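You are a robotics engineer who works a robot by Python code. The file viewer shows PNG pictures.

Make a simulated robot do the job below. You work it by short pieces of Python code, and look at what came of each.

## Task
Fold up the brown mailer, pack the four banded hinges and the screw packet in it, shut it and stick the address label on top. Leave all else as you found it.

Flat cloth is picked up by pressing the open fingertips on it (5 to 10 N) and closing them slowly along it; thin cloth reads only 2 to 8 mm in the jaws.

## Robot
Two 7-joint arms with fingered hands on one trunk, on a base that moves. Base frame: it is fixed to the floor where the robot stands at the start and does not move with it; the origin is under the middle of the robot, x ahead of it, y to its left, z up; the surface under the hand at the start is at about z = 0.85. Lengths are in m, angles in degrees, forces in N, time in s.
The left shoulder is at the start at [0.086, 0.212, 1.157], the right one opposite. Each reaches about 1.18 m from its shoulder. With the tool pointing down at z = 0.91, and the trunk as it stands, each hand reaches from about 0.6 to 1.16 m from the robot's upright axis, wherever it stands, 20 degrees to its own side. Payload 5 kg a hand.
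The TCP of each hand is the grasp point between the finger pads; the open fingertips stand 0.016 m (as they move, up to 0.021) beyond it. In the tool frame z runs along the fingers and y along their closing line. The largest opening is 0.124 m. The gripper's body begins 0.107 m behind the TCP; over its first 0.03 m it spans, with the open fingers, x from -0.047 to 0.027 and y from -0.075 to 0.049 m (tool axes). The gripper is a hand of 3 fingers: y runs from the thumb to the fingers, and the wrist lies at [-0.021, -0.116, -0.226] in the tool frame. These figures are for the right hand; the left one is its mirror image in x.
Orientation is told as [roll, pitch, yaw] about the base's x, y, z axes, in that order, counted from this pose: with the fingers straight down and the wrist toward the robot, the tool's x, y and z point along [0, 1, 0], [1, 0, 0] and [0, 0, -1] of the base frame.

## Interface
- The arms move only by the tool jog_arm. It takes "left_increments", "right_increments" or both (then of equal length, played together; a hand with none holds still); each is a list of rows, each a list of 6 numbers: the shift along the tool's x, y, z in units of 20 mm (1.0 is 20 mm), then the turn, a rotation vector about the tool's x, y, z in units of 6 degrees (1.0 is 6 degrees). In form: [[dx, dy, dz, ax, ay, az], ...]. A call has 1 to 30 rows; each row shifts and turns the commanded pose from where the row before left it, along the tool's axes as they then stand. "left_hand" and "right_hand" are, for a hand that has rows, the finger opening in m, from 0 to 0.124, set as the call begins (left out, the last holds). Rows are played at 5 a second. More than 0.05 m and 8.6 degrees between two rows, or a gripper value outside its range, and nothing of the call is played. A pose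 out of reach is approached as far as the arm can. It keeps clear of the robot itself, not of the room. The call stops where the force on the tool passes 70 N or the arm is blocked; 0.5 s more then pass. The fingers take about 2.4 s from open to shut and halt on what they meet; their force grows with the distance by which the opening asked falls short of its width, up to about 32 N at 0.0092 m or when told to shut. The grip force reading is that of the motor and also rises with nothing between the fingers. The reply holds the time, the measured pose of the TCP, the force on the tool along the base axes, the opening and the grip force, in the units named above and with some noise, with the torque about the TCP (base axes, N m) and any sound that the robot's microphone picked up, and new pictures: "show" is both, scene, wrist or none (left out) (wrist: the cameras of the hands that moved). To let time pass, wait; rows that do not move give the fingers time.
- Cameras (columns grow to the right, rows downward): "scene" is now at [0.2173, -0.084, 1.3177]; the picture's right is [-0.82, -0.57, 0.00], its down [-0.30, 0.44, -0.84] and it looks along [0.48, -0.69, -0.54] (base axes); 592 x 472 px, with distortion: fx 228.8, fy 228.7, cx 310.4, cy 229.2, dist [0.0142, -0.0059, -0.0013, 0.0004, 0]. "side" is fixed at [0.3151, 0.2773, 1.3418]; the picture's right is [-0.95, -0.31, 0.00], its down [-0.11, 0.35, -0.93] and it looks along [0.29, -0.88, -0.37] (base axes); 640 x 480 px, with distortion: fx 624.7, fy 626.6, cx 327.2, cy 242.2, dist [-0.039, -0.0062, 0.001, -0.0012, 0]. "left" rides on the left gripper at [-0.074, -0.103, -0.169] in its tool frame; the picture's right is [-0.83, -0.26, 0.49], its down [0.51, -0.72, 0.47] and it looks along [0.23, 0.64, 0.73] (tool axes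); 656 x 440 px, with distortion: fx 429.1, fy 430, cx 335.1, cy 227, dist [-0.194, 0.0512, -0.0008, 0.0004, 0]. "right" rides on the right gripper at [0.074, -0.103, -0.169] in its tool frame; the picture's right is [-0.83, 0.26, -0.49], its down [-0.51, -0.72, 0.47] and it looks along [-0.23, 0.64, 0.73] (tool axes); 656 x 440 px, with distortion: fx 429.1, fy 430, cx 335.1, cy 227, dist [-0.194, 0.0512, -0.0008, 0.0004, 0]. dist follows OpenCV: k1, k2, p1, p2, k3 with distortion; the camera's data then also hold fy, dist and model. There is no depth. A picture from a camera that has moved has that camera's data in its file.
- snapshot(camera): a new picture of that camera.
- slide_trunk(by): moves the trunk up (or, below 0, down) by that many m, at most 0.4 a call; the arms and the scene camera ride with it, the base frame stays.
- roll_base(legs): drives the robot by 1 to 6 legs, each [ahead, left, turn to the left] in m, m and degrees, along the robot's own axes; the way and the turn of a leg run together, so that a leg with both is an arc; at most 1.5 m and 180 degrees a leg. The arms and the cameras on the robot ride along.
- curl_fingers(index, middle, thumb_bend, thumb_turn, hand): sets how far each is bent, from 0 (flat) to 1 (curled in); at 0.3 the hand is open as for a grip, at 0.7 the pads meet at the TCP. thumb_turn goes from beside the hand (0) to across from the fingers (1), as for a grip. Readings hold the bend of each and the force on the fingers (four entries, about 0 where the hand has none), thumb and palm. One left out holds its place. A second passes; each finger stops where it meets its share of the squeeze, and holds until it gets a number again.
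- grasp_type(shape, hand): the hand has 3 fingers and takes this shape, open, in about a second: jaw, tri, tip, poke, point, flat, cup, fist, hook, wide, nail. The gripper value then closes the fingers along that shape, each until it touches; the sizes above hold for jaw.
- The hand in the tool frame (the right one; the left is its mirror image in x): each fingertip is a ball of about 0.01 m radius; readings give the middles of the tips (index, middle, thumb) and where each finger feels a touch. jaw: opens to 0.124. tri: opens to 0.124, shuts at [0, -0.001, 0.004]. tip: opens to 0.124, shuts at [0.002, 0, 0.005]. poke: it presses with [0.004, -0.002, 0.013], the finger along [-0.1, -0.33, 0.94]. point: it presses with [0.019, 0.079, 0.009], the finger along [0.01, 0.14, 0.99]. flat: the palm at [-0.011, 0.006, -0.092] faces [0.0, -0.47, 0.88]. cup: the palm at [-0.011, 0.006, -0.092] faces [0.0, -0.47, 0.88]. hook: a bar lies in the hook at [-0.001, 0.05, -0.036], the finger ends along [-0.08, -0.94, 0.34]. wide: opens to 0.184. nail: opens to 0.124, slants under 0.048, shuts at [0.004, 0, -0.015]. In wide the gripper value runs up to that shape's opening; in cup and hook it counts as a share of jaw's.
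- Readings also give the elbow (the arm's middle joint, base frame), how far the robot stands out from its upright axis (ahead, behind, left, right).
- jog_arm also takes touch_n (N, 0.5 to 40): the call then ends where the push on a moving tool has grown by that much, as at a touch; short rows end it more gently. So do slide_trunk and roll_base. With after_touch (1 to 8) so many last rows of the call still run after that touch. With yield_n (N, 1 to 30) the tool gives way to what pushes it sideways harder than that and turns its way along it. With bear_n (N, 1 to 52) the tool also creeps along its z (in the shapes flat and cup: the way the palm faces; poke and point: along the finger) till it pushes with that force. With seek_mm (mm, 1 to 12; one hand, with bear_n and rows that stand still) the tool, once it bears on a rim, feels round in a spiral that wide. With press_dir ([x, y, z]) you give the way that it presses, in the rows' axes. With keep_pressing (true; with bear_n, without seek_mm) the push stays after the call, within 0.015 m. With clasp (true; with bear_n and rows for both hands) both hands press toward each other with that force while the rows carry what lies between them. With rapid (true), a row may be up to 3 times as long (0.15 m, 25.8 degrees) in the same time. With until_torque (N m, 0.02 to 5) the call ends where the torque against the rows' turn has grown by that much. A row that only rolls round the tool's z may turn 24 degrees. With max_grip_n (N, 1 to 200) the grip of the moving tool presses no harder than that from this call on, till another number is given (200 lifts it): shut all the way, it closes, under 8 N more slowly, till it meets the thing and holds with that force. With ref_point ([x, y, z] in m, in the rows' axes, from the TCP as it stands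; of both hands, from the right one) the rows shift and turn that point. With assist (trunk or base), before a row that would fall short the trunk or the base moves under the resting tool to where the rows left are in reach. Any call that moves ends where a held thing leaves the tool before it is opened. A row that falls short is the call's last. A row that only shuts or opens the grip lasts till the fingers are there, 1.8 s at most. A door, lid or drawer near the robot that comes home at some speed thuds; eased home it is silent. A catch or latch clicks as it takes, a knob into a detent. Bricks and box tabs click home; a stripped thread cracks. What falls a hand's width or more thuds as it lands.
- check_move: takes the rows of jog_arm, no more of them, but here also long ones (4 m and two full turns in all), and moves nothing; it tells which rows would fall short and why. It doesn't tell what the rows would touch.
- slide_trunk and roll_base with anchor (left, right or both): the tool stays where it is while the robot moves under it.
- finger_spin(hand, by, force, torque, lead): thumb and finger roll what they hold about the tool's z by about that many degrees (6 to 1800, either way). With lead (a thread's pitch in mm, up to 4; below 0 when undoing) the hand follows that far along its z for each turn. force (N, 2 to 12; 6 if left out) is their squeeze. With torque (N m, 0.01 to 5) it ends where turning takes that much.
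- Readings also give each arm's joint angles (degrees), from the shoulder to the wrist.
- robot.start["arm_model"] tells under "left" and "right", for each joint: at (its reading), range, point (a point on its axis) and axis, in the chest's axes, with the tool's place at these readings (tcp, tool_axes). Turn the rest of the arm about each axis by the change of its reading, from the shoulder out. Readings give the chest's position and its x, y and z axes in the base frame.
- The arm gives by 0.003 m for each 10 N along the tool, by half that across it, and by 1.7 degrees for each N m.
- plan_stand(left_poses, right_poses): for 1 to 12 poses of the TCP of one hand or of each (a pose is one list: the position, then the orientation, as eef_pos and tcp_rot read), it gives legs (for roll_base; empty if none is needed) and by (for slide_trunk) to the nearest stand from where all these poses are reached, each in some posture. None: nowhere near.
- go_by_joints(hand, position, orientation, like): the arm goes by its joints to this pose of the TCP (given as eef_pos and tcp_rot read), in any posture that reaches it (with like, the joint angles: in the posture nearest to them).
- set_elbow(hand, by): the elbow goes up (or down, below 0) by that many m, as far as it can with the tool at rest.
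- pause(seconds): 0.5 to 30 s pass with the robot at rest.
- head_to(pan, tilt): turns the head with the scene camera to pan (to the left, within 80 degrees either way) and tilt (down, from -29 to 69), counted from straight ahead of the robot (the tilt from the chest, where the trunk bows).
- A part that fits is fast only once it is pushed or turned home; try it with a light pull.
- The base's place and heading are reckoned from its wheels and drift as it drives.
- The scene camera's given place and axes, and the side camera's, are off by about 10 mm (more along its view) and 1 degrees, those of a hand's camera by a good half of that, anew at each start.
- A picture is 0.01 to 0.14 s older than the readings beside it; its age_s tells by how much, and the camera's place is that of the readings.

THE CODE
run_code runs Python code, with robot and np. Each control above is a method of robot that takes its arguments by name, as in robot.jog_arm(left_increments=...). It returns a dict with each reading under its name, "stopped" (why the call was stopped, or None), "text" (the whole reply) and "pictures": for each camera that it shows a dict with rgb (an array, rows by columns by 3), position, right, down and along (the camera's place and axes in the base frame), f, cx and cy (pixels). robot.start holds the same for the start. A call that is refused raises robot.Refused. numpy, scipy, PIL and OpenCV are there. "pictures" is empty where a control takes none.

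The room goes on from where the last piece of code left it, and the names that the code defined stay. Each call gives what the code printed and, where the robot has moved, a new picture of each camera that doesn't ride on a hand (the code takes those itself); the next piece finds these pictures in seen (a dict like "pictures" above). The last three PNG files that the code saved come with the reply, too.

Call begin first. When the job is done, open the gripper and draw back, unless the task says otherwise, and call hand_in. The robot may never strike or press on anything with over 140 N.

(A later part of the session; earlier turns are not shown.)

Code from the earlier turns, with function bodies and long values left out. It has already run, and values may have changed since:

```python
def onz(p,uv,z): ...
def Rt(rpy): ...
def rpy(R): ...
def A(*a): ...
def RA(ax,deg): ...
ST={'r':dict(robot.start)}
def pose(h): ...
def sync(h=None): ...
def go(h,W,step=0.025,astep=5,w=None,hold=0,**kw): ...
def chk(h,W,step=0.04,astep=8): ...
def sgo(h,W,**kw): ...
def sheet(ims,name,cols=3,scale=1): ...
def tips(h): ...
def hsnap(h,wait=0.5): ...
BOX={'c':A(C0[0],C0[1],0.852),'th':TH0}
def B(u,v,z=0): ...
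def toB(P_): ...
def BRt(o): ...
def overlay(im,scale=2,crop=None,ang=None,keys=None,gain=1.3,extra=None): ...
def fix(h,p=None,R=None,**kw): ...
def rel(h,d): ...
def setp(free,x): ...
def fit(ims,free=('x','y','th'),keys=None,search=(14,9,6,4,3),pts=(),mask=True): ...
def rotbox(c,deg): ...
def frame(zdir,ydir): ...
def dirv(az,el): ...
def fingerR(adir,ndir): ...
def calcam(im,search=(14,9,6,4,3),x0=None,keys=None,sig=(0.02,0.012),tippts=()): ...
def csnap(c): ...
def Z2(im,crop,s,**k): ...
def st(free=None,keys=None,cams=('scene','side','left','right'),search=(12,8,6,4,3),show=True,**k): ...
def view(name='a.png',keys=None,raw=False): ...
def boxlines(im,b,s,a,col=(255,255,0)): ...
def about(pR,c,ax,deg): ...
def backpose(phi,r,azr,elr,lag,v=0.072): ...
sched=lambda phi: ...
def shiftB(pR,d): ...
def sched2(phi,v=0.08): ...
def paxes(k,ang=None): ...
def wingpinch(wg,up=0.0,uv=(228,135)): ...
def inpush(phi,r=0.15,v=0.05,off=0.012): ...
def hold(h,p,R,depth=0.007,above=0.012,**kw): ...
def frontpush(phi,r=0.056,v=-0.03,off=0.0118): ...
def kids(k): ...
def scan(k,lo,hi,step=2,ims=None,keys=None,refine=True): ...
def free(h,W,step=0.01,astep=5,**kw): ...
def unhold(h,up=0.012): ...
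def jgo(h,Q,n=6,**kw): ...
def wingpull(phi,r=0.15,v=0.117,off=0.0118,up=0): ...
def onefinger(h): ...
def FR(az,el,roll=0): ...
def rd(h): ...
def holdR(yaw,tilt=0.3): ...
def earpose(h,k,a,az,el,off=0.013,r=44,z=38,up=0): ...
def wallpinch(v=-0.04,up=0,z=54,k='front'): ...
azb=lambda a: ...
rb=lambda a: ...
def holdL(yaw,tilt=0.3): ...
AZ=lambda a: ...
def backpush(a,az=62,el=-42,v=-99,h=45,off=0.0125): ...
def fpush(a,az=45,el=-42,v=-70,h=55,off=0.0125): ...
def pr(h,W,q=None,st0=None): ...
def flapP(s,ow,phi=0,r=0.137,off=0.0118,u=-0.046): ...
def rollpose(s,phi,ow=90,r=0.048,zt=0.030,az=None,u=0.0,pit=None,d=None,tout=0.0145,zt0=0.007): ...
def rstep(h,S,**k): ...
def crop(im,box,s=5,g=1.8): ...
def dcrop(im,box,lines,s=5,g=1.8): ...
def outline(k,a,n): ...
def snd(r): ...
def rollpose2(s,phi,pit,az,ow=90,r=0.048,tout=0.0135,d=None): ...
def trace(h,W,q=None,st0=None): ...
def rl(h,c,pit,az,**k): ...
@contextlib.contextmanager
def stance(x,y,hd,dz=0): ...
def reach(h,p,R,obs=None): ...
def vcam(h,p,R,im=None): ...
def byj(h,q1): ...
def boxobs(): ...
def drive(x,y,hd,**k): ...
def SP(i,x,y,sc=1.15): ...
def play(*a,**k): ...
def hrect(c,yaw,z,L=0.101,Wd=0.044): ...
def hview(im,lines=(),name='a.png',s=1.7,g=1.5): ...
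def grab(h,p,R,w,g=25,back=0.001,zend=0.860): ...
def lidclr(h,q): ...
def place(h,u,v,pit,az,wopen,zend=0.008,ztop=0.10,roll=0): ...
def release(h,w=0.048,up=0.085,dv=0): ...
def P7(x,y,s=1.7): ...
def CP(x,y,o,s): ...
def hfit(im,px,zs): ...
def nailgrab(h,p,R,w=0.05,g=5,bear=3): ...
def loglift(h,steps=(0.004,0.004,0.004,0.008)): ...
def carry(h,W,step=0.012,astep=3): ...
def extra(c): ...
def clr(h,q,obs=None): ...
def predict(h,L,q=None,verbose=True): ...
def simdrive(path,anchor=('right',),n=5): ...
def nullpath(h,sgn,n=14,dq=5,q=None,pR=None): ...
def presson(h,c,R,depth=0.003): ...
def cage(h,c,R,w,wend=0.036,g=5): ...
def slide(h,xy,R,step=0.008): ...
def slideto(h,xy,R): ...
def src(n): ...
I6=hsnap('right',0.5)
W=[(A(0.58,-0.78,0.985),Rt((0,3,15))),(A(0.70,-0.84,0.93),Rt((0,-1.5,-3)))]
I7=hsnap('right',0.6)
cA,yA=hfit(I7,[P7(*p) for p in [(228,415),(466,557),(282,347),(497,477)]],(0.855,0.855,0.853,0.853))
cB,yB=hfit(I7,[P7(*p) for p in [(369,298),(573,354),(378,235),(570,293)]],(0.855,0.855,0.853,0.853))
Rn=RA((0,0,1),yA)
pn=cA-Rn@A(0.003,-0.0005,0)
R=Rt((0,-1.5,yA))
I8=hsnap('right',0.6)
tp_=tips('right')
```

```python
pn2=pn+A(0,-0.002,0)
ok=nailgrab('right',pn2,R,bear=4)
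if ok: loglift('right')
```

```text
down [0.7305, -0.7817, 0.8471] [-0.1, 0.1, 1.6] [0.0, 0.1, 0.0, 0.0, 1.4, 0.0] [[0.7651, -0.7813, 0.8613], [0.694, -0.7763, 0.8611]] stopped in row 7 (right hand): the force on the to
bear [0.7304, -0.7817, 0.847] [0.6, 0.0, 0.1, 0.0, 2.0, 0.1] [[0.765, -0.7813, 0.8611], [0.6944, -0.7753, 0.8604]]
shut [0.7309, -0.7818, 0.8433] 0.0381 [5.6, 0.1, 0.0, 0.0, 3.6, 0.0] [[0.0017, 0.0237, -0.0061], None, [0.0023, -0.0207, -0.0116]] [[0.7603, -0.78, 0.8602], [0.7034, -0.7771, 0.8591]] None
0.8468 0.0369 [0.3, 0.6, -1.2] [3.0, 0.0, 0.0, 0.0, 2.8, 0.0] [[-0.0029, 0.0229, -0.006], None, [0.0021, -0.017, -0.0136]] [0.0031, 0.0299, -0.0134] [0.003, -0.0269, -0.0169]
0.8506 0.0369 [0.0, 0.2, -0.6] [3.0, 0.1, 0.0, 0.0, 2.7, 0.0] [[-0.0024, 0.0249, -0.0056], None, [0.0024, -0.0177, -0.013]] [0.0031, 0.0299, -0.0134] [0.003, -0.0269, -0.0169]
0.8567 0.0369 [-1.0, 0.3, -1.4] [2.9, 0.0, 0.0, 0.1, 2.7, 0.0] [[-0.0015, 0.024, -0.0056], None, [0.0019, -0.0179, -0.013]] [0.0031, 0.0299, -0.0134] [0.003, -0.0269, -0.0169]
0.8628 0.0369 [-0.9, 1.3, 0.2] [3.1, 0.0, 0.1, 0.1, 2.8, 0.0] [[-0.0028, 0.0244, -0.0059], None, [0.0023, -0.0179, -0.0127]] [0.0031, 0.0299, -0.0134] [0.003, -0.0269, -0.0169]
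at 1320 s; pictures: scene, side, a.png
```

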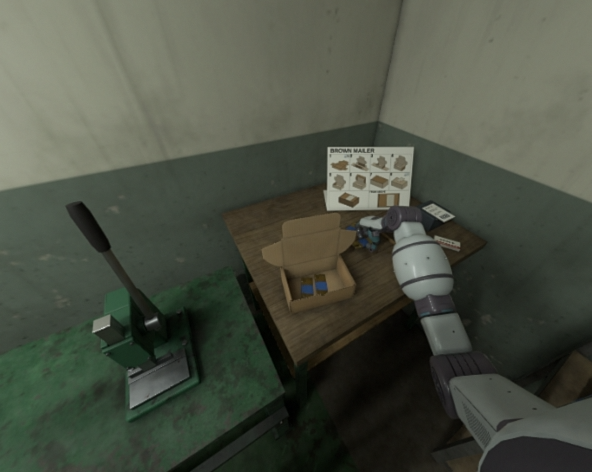

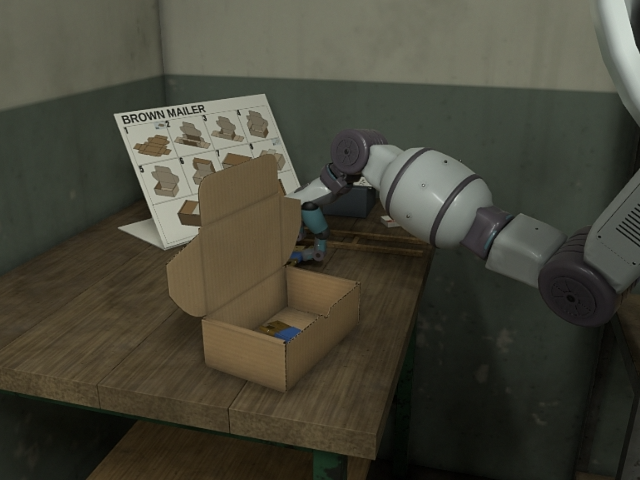

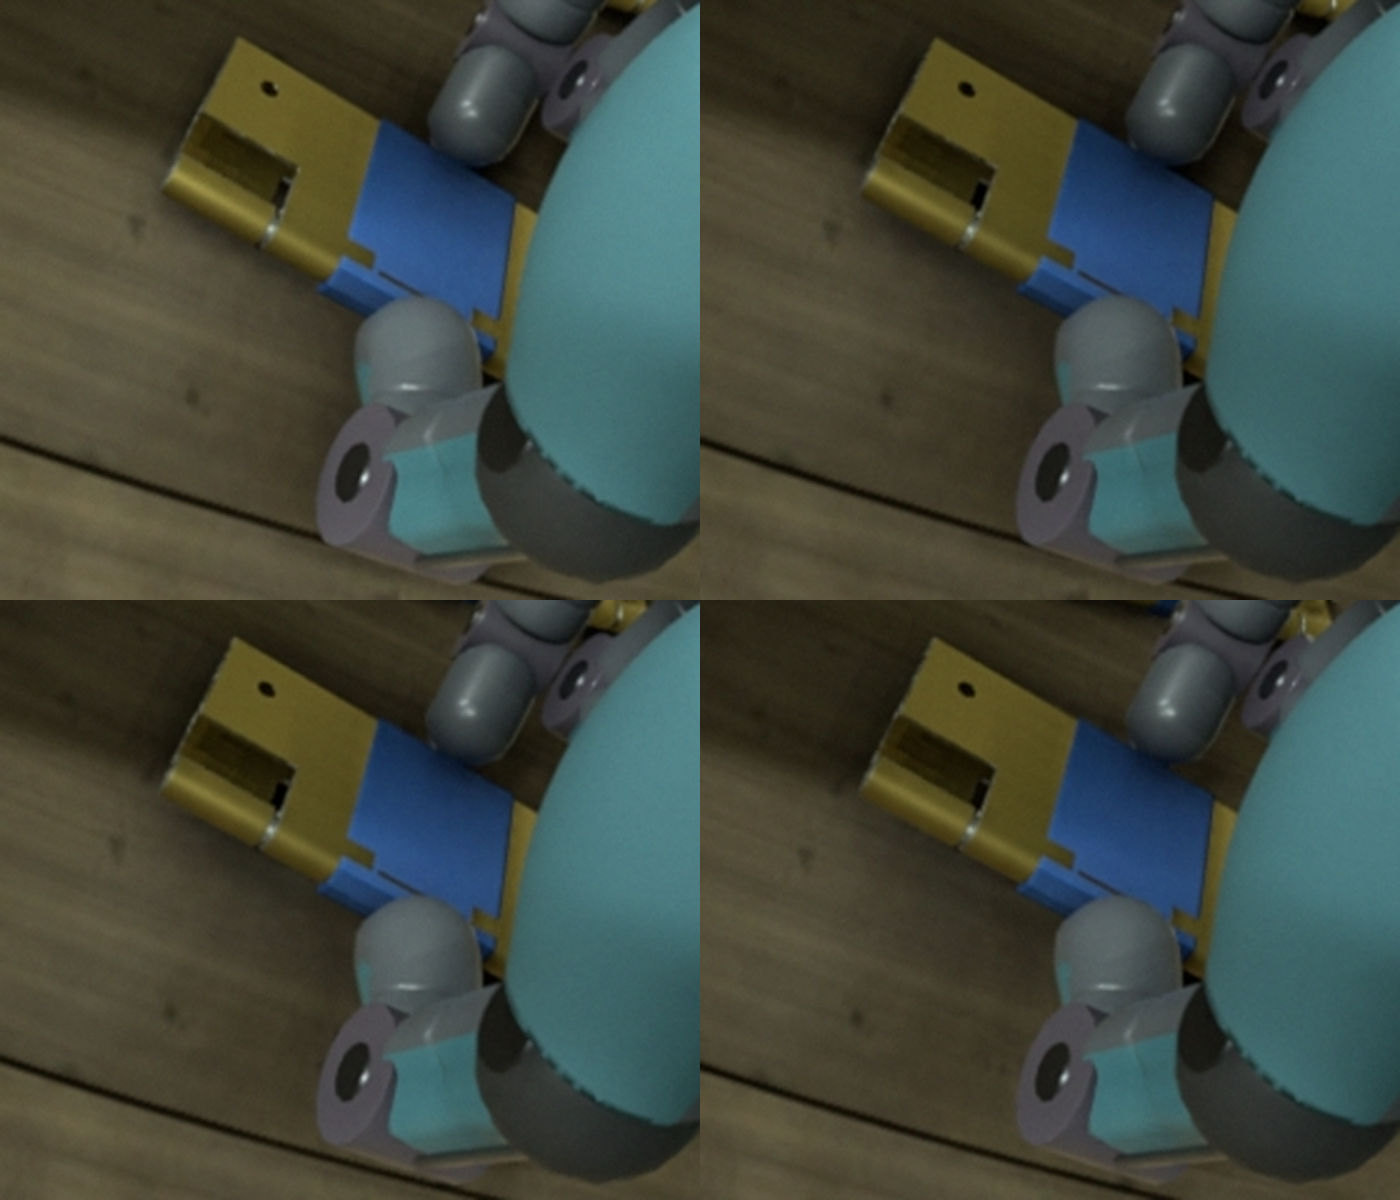

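```python
W=[(A(0.66,-0.795,0.875),Rt((0,-1.5,8))),(A(0.60,-0.76,0.885),Rt((0,-1.5,30))),(B(-0.01,-0.23,0.04),BRt((0,-1.5,60)))]
print(pr('right',W))
r=carry('right',W)
W2=[(B(-0.01,-0.21,0.085),BRt((0,-1.5,70)))]
print(pr('right',W2))
for az in (70,76,80):
  for v in (-0.018,0.03):
    print(az,v,pr('right',W2+[(B(0.0,v,0.09),BRt((0,-1.5,az))),(B(0.006,v,0.02),BRt((0,-1.5,az)))]))
hview(hsnap('right',0))
```

```text
((0.059, 'cam', 'wing'), np.float64(0.0), [22.0, 35.0, 3.0, 96.0, 69.0, -91.0, -58.0], [0.12, -0.69, 0.99])
  pred right clear (0.075, 'cam', 'wing') ikerr 0.0000 q [ 22.  35.   3.  96.  69. -91. -58.] elb [ 0.11 -0.69  0.99]
0.037 [3.7, 0.0, 0.0, 0.1, 3.4, 0.1] [[-0.0028, 0.0229, -0.007], None, [0.0025, -0.0188, -0.0124]] None
((0.095, 'upper', 'shelf'), np.float64(0.0), [27.0, 36.0, 0.0, 97.0, 74.0, -97.0, -61.0], [0.14, -0.71, 1.01])
70 -0.018 ((0.04, 'wrist', 'lid'), np.float64(0.0), [26.0, 24.0, -12.0, 102.0, 61.0, -89.0, -52.0], [0.17, -0.62, 0.96])
70 0.03 ((0.031, 'wrist', 'lid'), np.float64(0.0), [26.0, 22.0, -16.0, 104.0, 58.0, -88.0, -48.0], [0.19, -0.6, 0.95])
76 -0.018 ((0.029, 'wrist', 'lid'), np.float64(0.0), [28.0, 25.0, -14.0, 100.0, 63.0, -91.0, -57.0], [0.18, -0.63, 0.96])
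76 0.03 ((0.018, 'wrist', 'lid'), np.float64(0.0), [28.0, 22.0, -17.0, 102.0, 61.0, -90.0, -53.0], [0.2, -0.61, 0.96])
80 -0.018 ((0.022, 'wrist', 'lid'), np.float64(0.0), [29.0, 25.0, -14.0, 99.0, 65.0, -93.0, -60.0], [0.19, -0.63, 0.97])
80 0.03 ((0.009, 'wrist', 'lid'), np.float64(0.0), [29.0, 22.0, -17.0, 100.0, 62.0, -92.0, -57.0], [0.2, -0.61, 0.96])
at 1325 s; pictures: scene, side, a.png
```

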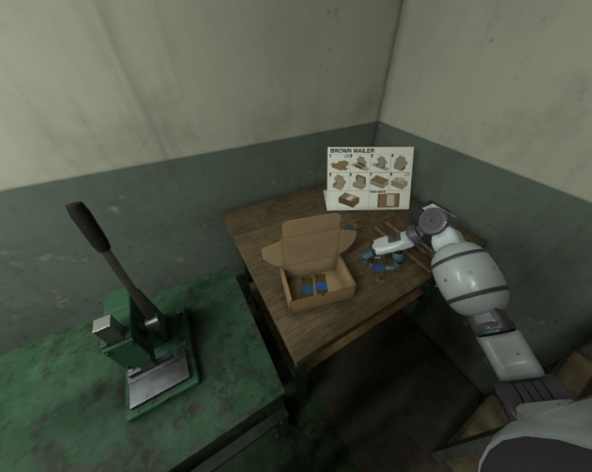

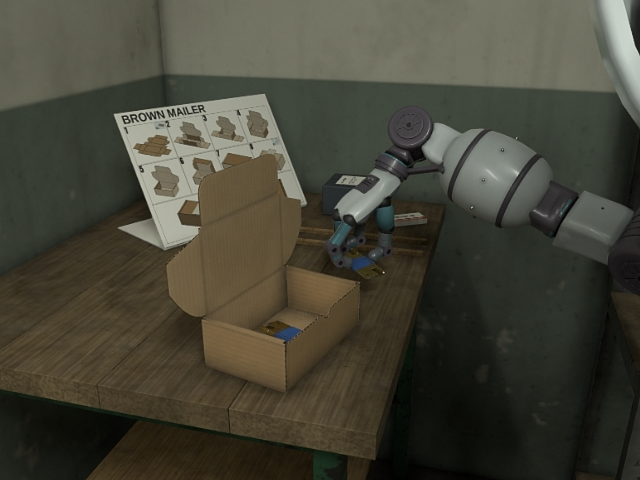

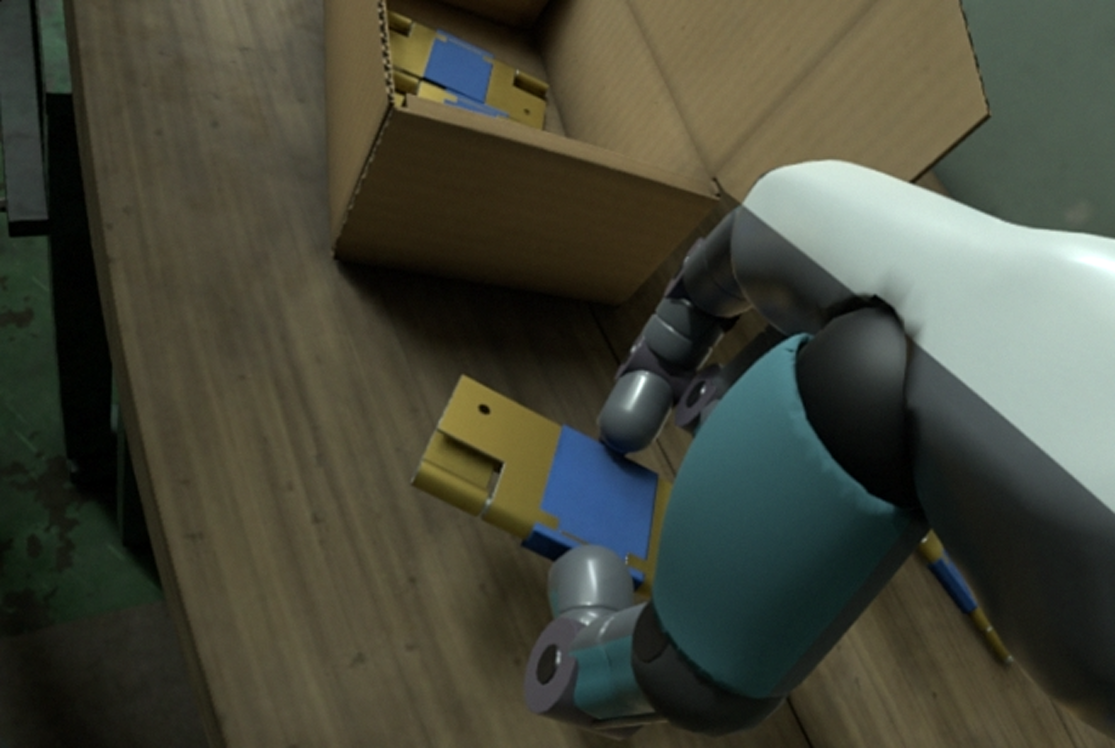

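```python
T=[]
for i in range(2):
    im=hsnap('right',0.5 if i else 0); T.append(crop(im,(180,200,460,440),2.5,1.6))
p,Rr=pose('right')
def hmodel(t,dx=0):
    Q=RA((0,1,0),t); c=A(0.003,0.002,-0.009)
    return A([p+Rr@(c+Q@A(a*0.051+dx,b*0.021,0)) for a,b in ((0,1),(1,1),(1,-1),(0,-1))])
T.append(dcrop(im,(180,200,460,440),[(hmodel(0),(255,0,0)),(hmodel(-15),(0,255,0)),(hmodel(-30),(0,255,255))],2.5,1.6))
s_=csnap('side'); T.append(crop(s_,(310,210,427,310),6,1.6))
sheet(T,'a.png',2)
print(ST['r']['right_touch'],ST['r']['right_torque'] if 'right_torque' in ST['r'] else None)
```

```text
[[-0.0029, 0.0226, -0.0072], None, [0.002, -0.0189, -0.0126]] None
at 1325 s; pictures: scene, side, a.png
```

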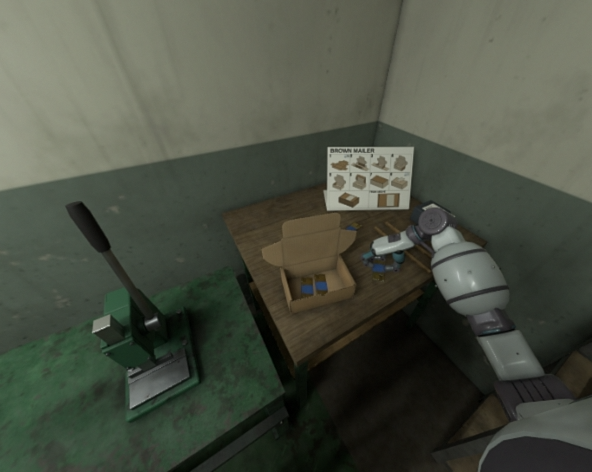

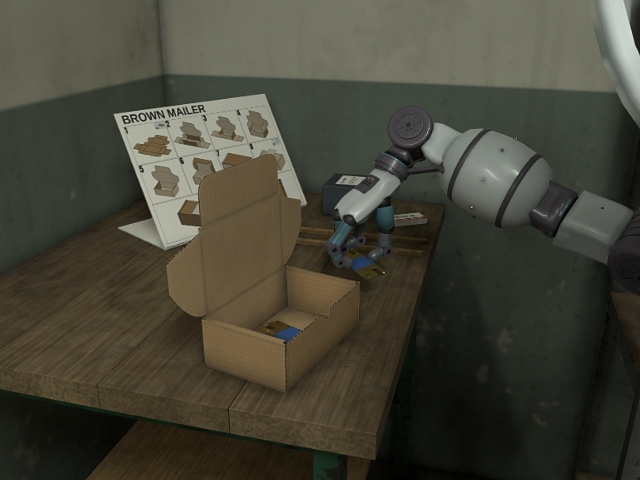

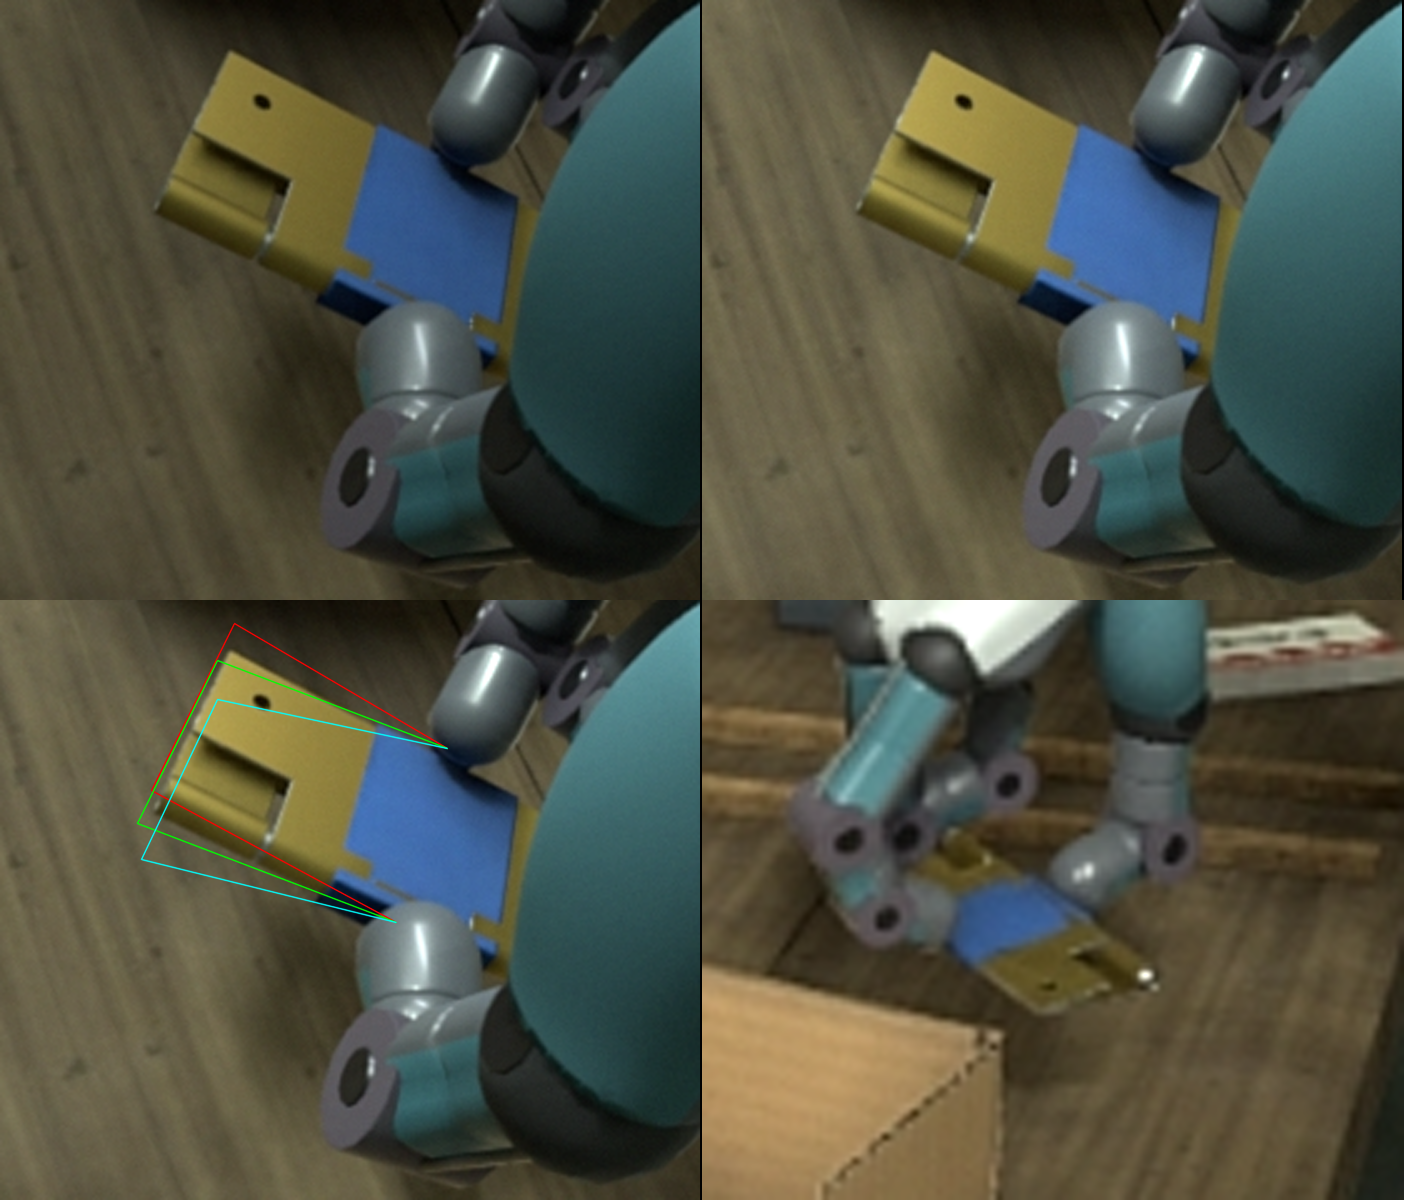

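```python
r=carry('right',[(B(-0.01,-0.21,0.098),BRt((0,-1.5,70))),(B(0.0,0.02,0.098),BRt((0,-1.5,74)))])
r=carry('right',[(B(0.003,0.026,0.075),BRt((0,-1.5,75)))],step=0.008)
I=st(['x','y','th'],['owL','owR','front','back','lid','stL','stR','iwL','base'],cams=('right',),show=False)
print(BOX['c'],BOX['th'],(toB(pose('right')[0])*1000).round())
s_=csnap('side')
sheet([overlay(IM['right'],1.2),crop(s_,(150,130,430,400),2,1.5)],'a.png',2)
```

```text
pred right clear (0.043, 'wrist', 'lid') ikerr 0.0000 q [ 31.  24. -14. 108.  63. -96. -46.] elb [ 0.21 -0.62  0.97]
right pos [0.6179, -0.5777, 0.9524] rot [0.4, -1.3, 60.9] F [-0.5, 0.1, 0.9] w 0.0263 ff [0.0, 0.1, 0.0, 0.0, 0.0, 0.1] elb [0.1778, -0.6668, 0.9891] q [29.1, 29.6, -7.4, 105.0, 68.7, -97.1, -50.9] STOP stopped in row 19 (right hand): the held thing left the tool; the commanded pose is now the measured one
   err mm [-24.2 -99.1   2.4] deg [ 0.   0.4 -1.8]
Traceback (most recent call last):
  File "code198", line 1, in <module>
    r=carry('right',[(B(-0.01,-0.21,0.098),BRt((0,-1.5,70))),(B(0.0,0.02,0.098),BRt((0,-1.5,74)))])
  File "code169", line 3, in carry
    r=go(h,W,step=step,astep=astep,hold=1,quiet=True); print(r[h+'_grip_width'],r[h+'_finger forces'],r[h+'_touch'],r['stopped']); return r
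                                                                                                      ~^^^^^^^^^^^^
KeyError: 'right_touch'
at 1329 s; pictures: scene, side
```

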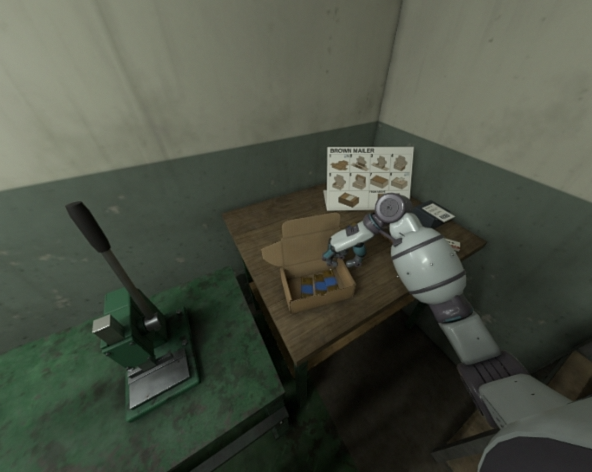

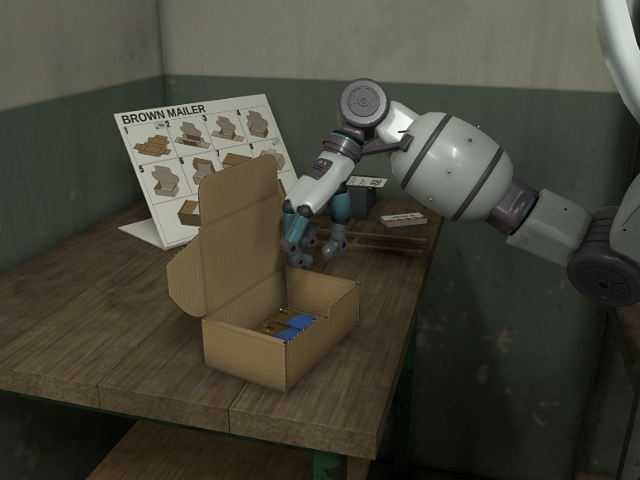

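```python
print(ST['r']['text'][-600:])
sync('right')
r=go('right',[(B(-0.02,-0.14,0.12),BRt((0,-1.5,65)))],w=0.05,step=0.015,hold=1,quiet=True)
I=st(['x','y','th'],['owL','owR','front','back','lid','stL','stR','iwL','base'],cams=('right',),show=False)
print(BOX['c'],BOX['th'],(toB(pose('right')[0])*1000).round())
s_=csnap('side')
sheet([crop(IM['right'],(0,0,500,440),1.6,1.5),crop(s_,(150,130,430,400),2.5,1.5)],'a.png',2)
```

```text
238, -0.016]]
right_joint angles: [29.1, 29.6, -7.4, 105.0, 68.7, -97.1, -50.9]
right_elbow: [0.1778, -0.6668, 0.9891]
right joints allow a turn about the tool's z of: [180.0, -150.0]
trunk travel left (down, up): [-0.553, 0.01]
robot x, y, heading: [0.1226, -0.1867, -16.3]
stands out: [0.642, 0.281, 0.759, 0.53]
chest position: [0.1171, -0.1855, 1.3726]
chest axes: [[0.9463, -0.2807, -0.1606], [0.2845, 0.9587, 0.0006], [0.1538, -0.0462, 0.987]]
head pan, tilt: [-12.0, 42.0]
stops so far: 2
stopped in row 19 (right hand): the held thing left the tool; the commanded pose is now the measured one
fit n 226 med 0.98 {'x': 638.3, 'y': -497.8, 'th': -10.9} inT [28.2 94.7]
[ 0.6383 -0.4978  0.852 ] -10.940667414595842 [ -20. -139.  120.]
at 1332 s; pictures: scene, side, a.png
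```

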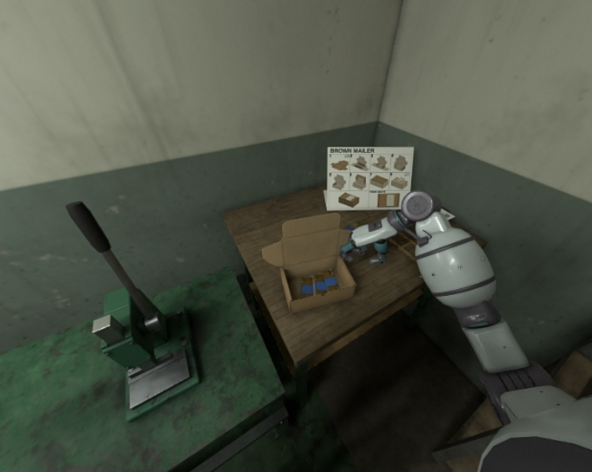

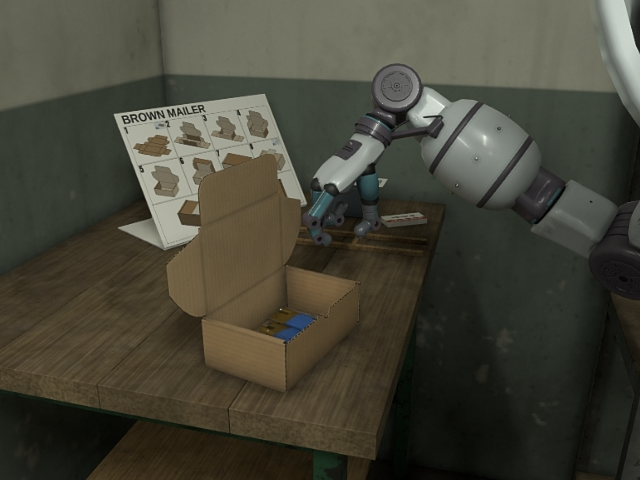

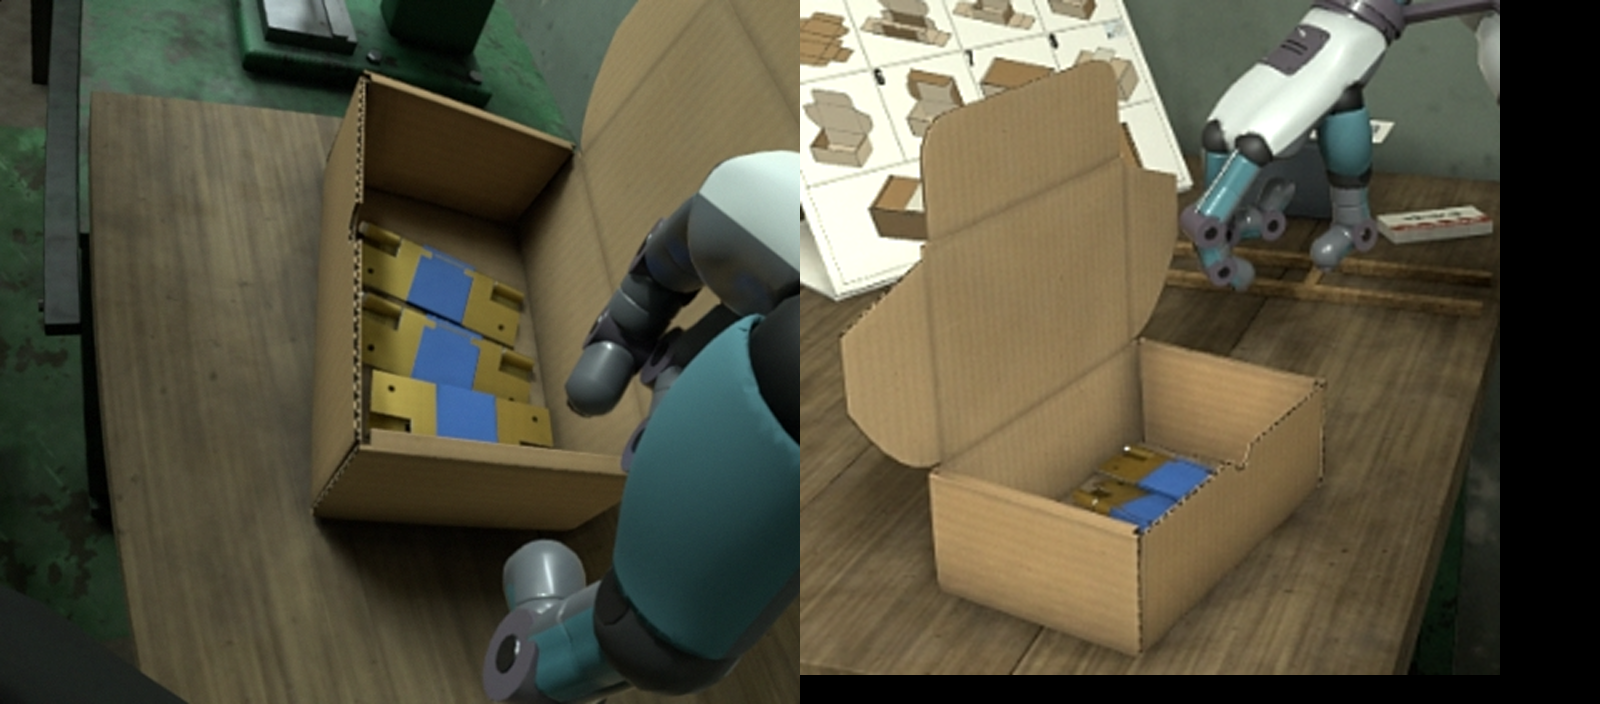

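```python
def carry(h,W,step=0.012,astep=3,check=True):
    if check and not chk(h,W): raise RuntimeError('not clear')
    r=go(h,W,step=step,astep=astep,hold=1,quiet=True); print(r[h+'_grip_width'],r[h+'_finger forces'],r.get(h+'_touch'),r['stopped']); return r
Rn=RA((0,0,1),yB); pn=cB-Rn@A(0.003,-0.0005,0); R=Rt((0,-1.5,yB))
W=[(B(-0.03,-0.22,0.12),BRt((0,-1.5,45))),(A(0.66,-0.82,0.93),Rt((0,-1.5,10))),(A(0.79,-0.83,0.91),R)]
print(pr('right',W+[(A(pn[0],pn[1],0.885),R),(A(pn[0],pn[1],0.845),R)]))
sgo('right',W,step=0.02,hold=1,quiet=True)
I8=hsnap('right',0.6); tp_=tips('right'); print(tp_.round(4))
hview(I8,[(hrect(cB,yB,0.854),(255,0,0))]+[(A([t,[t[0],t[1],0.85]]),(0,255,0)) for t in tp_[[0,2]]])
```

```text
((0.06, 'fore', 'wing'), np.float64(0.0), [50.0, 22.0, -5.0, 54.0, 48.0, -68.0, -48.0], [0.33, -0.65, 1.06])
  pred right clear (0.098, 'upper', 'shelf') ikerr 0.0000 q [ 47.  27.  -3.  65.  50. -76. -44.] elb [ 0.3  -0.68  1.06]
[[ 0.822  -0.8145  0.9228]
 [ 0.7884 -0.8421  0.9659]
 [ 0.7538 -0.8365  0.9228]]
at 1337 s; pictures: scene, side, a.png
```

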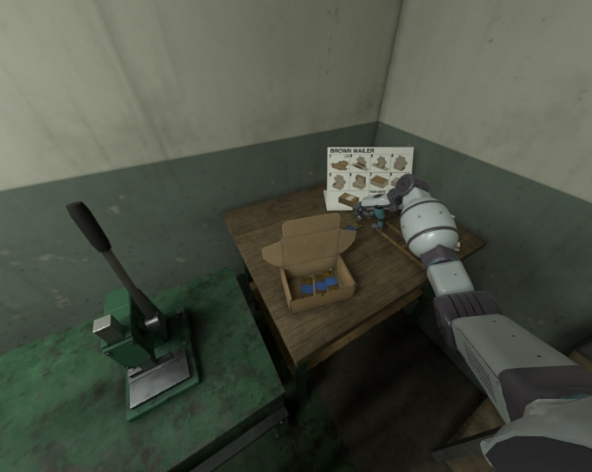

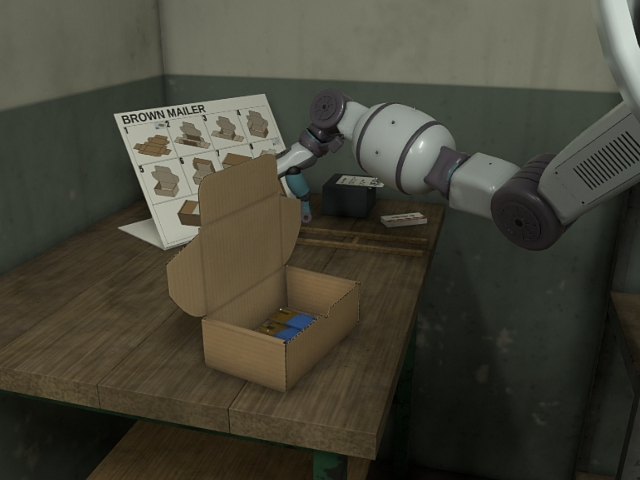

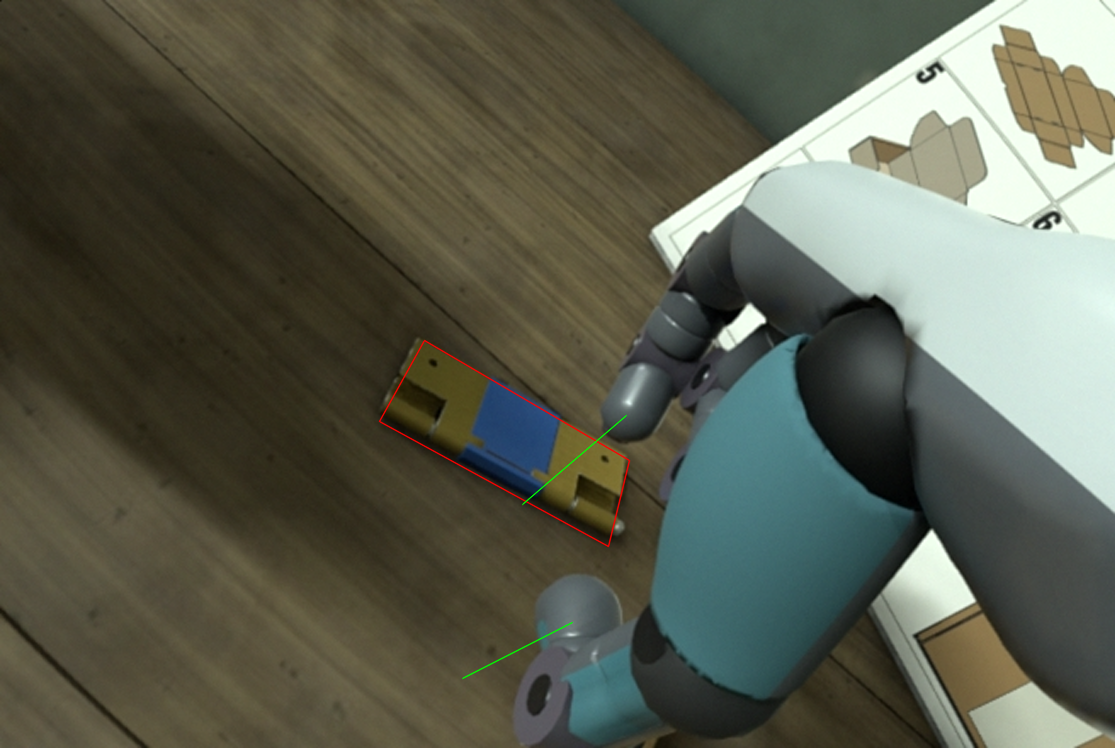

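```python
print(onz(I8,P7(652,238),0.852))
cB,yB=hfit(I8,[P7(*p) for p in [(381,416),(611,538),(420,338),(628,459)]],(0.855,0.855,0.853,0.853))
Rn=RA((0,0,1),yB); pn=cB-Rn@A(0.003,-0.0005,0); R=Rt((0,-1.5,yB))
sgo('right',[(A(pn[0],pn[1],0.885),R)],step=0.012,hold=1,quiet=True)
ok=nailgrab('right',pn,R,bear=4)
if ok: loglift('right',(0.004,0.005))
```

```text
[[ 1.0171 -0.7732  0.852 ]]
[ 0.8397 -0.7953  0.854 ] 18.8 W 0.04265 L 0.10205
  pred right clear (0.066, 'fore', 'wing') ikerr 0.0000 q [ 51.  23.  -5.  58.  47. -72. -45.] elb [ 0.33 -0.66  1.07]
down [0.8377, -0.7959, 0.8473] [0.9, 0.0, 0.2] [0.2, 0.0, 0.0, 0.0, 0.3, 0.0] [[0.8698, -0.782, 0.8604], [0.8019, -0.8047, 0.8604]] stopped in row 8 (right hand): the force on the to
bear [0.8378, -0.7956, 0.8473] [0.2, 0.1, 0.1, 0.0, 4.3, 0.1] [[0.87, -0.7818, 0.8604], [0.8024, -0.8048, 0.8609]]
shut [0.8376, -0.796, 0.8446] 0.0379 [5.3, 0.0, 0.0, 0.0, 4.2, 0.1] [[0.0021, 0.0227, -0.0059], None, [0.0028, -0.0207, -0.0124]] [[0.8637, -0.7834, 0.8607], [0.8101, -0.8019, 0.861]] None
0.8463 0.0379 [-1.0, 0.2, -1.3] [2.6, 0.1, 0.0, 0.0, 2.4, 0.1] [[-0.0032, 0.0232, -0.0071], None, [0.0035, -0.0188, -0.0147]] [0.0038, 0.0292, -0.0153] [0.003, -0.0275, -0.0172]
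0.8525 0.0379 [0.7, 0.1, -0.9] [2.6, 0.1, 0.1, 0.1, 2.3, 0.0] [[-0.0036, 0.0233, -0.0067], None, [0.0023, -0.0188, -0.0141]] [0.0038, 0.0292, -0.0153] [0.003, -0.0275, -0.0172]
at 1348 s; pictures: scene, side, a.png
```

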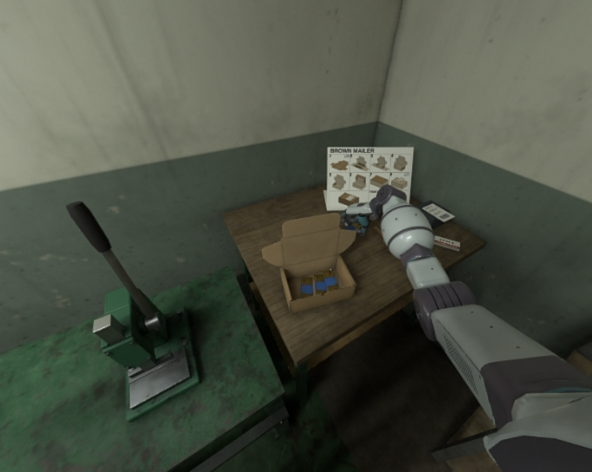

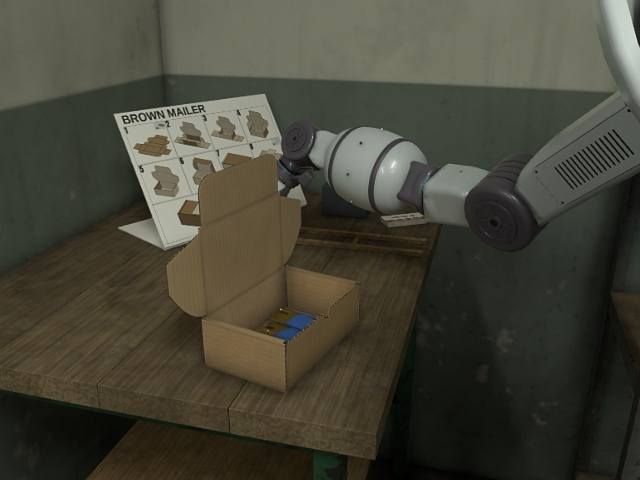

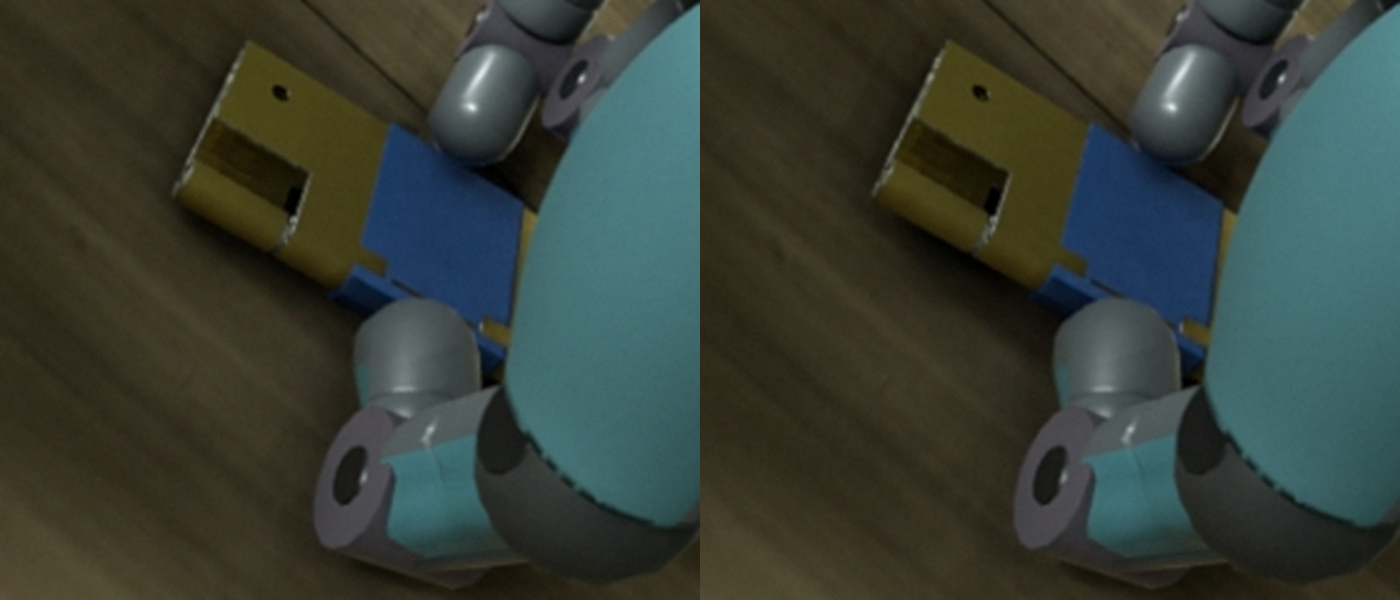

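```python
W=[(A(0.72,-0.80,0.857),Rt((0,-1.5,19))),(A(0.63,-0.775,0.857),Rt((0,-1.5,40))),(B(-0.005,-0.20,0.005),BRt((0,-1.5,74)))]
print(pr('right',W))
r=carry('right',W,step=0.015,astep=4)
im=hsnap('right',0)
s_=csnap('side')
sheet([crop(im,(180,200,460,440),2.5,1.6),crop(s_,(310,210,427,310),6,1.6)],'a.png',2)
```

```text
((0.067, 'cam', 'wing'), np.float64(0.0), [25.0, 34.0, -4.0, 90.0, 72.0, -93.0, -71.0], [0.14, -0.69, 1.0])
  pred right clear (0.068, 'cam', 'wing') ikerr 0.0000 q [ 25.  34.  -4.  90.  72. -93. -71.] elb [ 0.14 -0.69  1.  ]
right pos [0.7716, -0.7966, 0.8528] rot [0.0, -1.2, 18.9] F [-0.5, -0.1, 0.2] w 0.0277 ff [0.0, 0.0, 0.0, 0.0, 0.1, 0.0] elb [0.2671, -0.6692, 1.0258] q [41.3, 26.0, -3.0, 67.8, 49.9, -72.5, -44.1] STOP stopped in row 6 (right hand): the held thing left the tool; the commanded pose is now the measured one
   err mm [ 176.2 -103.4   -4.2] deg [ -0.2   0.2 -44.2]
0.0277 [0.0, 0.0, 0.0, 0.0, 0.1, 0.0] None stopped in row 6 (right hand): the held thing left the tool; the commanded pose is now the measured one
at 1350 s; pictures: scene, side, a.png
```

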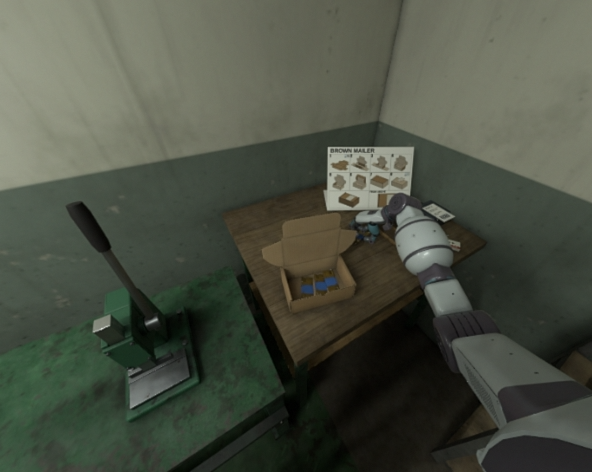

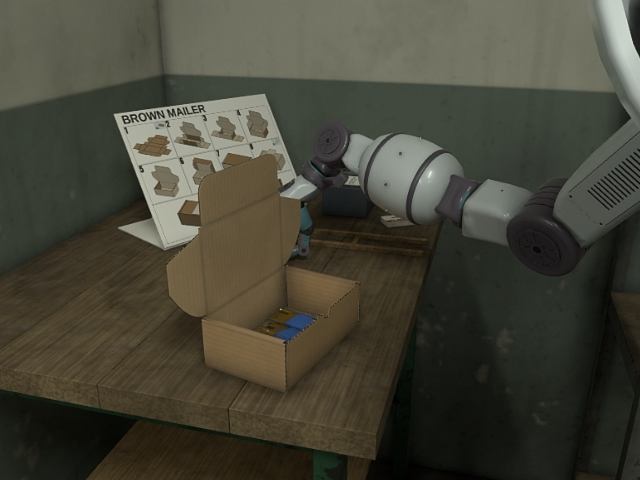

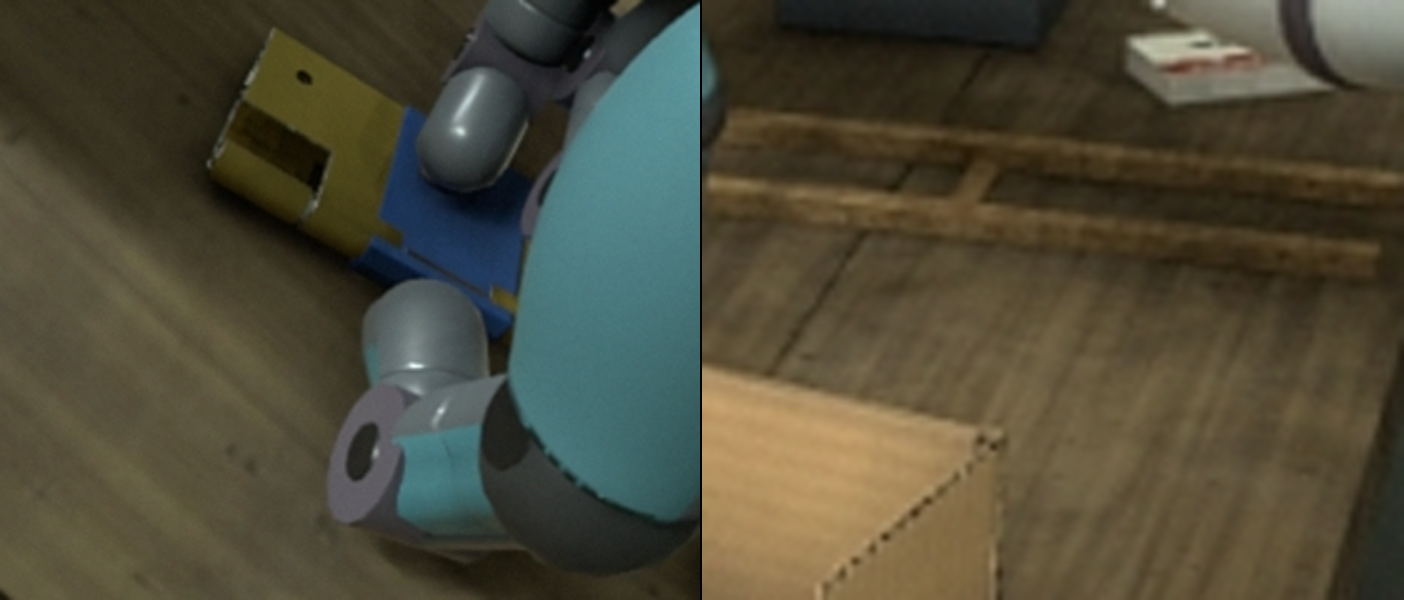

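```python
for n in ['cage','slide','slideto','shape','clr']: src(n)
sync('right')
r=go('right',[rel('right',(0,0,0.02))],w=0.05,step=0.01,hold=1,quiet=True)
r=sgo('right',[(A(0.73,-0.83,0.91),Rt((0,-1.5,19)))],step=0.015,hold=1,quiet=True)
I8=hsnap('right',0.6); hview(I8)
```

```text
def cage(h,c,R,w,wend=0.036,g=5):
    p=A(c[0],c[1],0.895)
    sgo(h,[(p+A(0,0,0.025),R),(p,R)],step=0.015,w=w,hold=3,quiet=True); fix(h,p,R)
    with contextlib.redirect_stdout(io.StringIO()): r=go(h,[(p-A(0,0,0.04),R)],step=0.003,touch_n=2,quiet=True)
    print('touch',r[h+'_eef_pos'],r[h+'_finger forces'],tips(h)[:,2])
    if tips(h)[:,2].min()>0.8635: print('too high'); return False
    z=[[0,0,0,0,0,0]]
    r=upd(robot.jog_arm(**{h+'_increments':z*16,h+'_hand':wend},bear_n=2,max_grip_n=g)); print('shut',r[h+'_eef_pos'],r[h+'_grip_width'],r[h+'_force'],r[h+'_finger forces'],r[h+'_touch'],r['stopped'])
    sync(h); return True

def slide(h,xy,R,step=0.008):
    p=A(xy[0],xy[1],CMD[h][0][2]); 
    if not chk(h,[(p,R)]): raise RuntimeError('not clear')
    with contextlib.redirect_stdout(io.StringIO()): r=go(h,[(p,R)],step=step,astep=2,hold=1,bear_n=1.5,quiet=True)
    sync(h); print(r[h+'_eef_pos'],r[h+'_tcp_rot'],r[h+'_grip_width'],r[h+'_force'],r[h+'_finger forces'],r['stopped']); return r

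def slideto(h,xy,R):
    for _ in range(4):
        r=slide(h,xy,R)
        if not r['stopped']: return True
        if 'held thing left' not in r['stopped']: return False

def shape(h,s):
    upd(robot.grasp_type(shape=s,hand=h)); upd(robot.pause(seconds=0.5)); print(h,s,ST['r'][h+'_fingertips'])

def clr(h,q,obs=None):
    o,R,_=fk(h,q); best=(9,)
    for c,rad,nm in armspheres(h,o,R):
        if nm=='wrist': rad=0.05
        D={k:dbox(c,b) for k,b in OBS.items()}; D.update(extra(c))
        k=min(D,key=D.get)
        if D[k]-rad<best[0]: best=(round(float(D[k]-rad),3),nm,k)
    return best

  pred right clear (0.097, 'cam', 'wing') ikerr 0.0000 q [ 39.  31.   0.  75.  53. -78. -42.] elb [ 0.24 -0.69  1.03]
at 1353 s; pictures: scene, side, a.png
```

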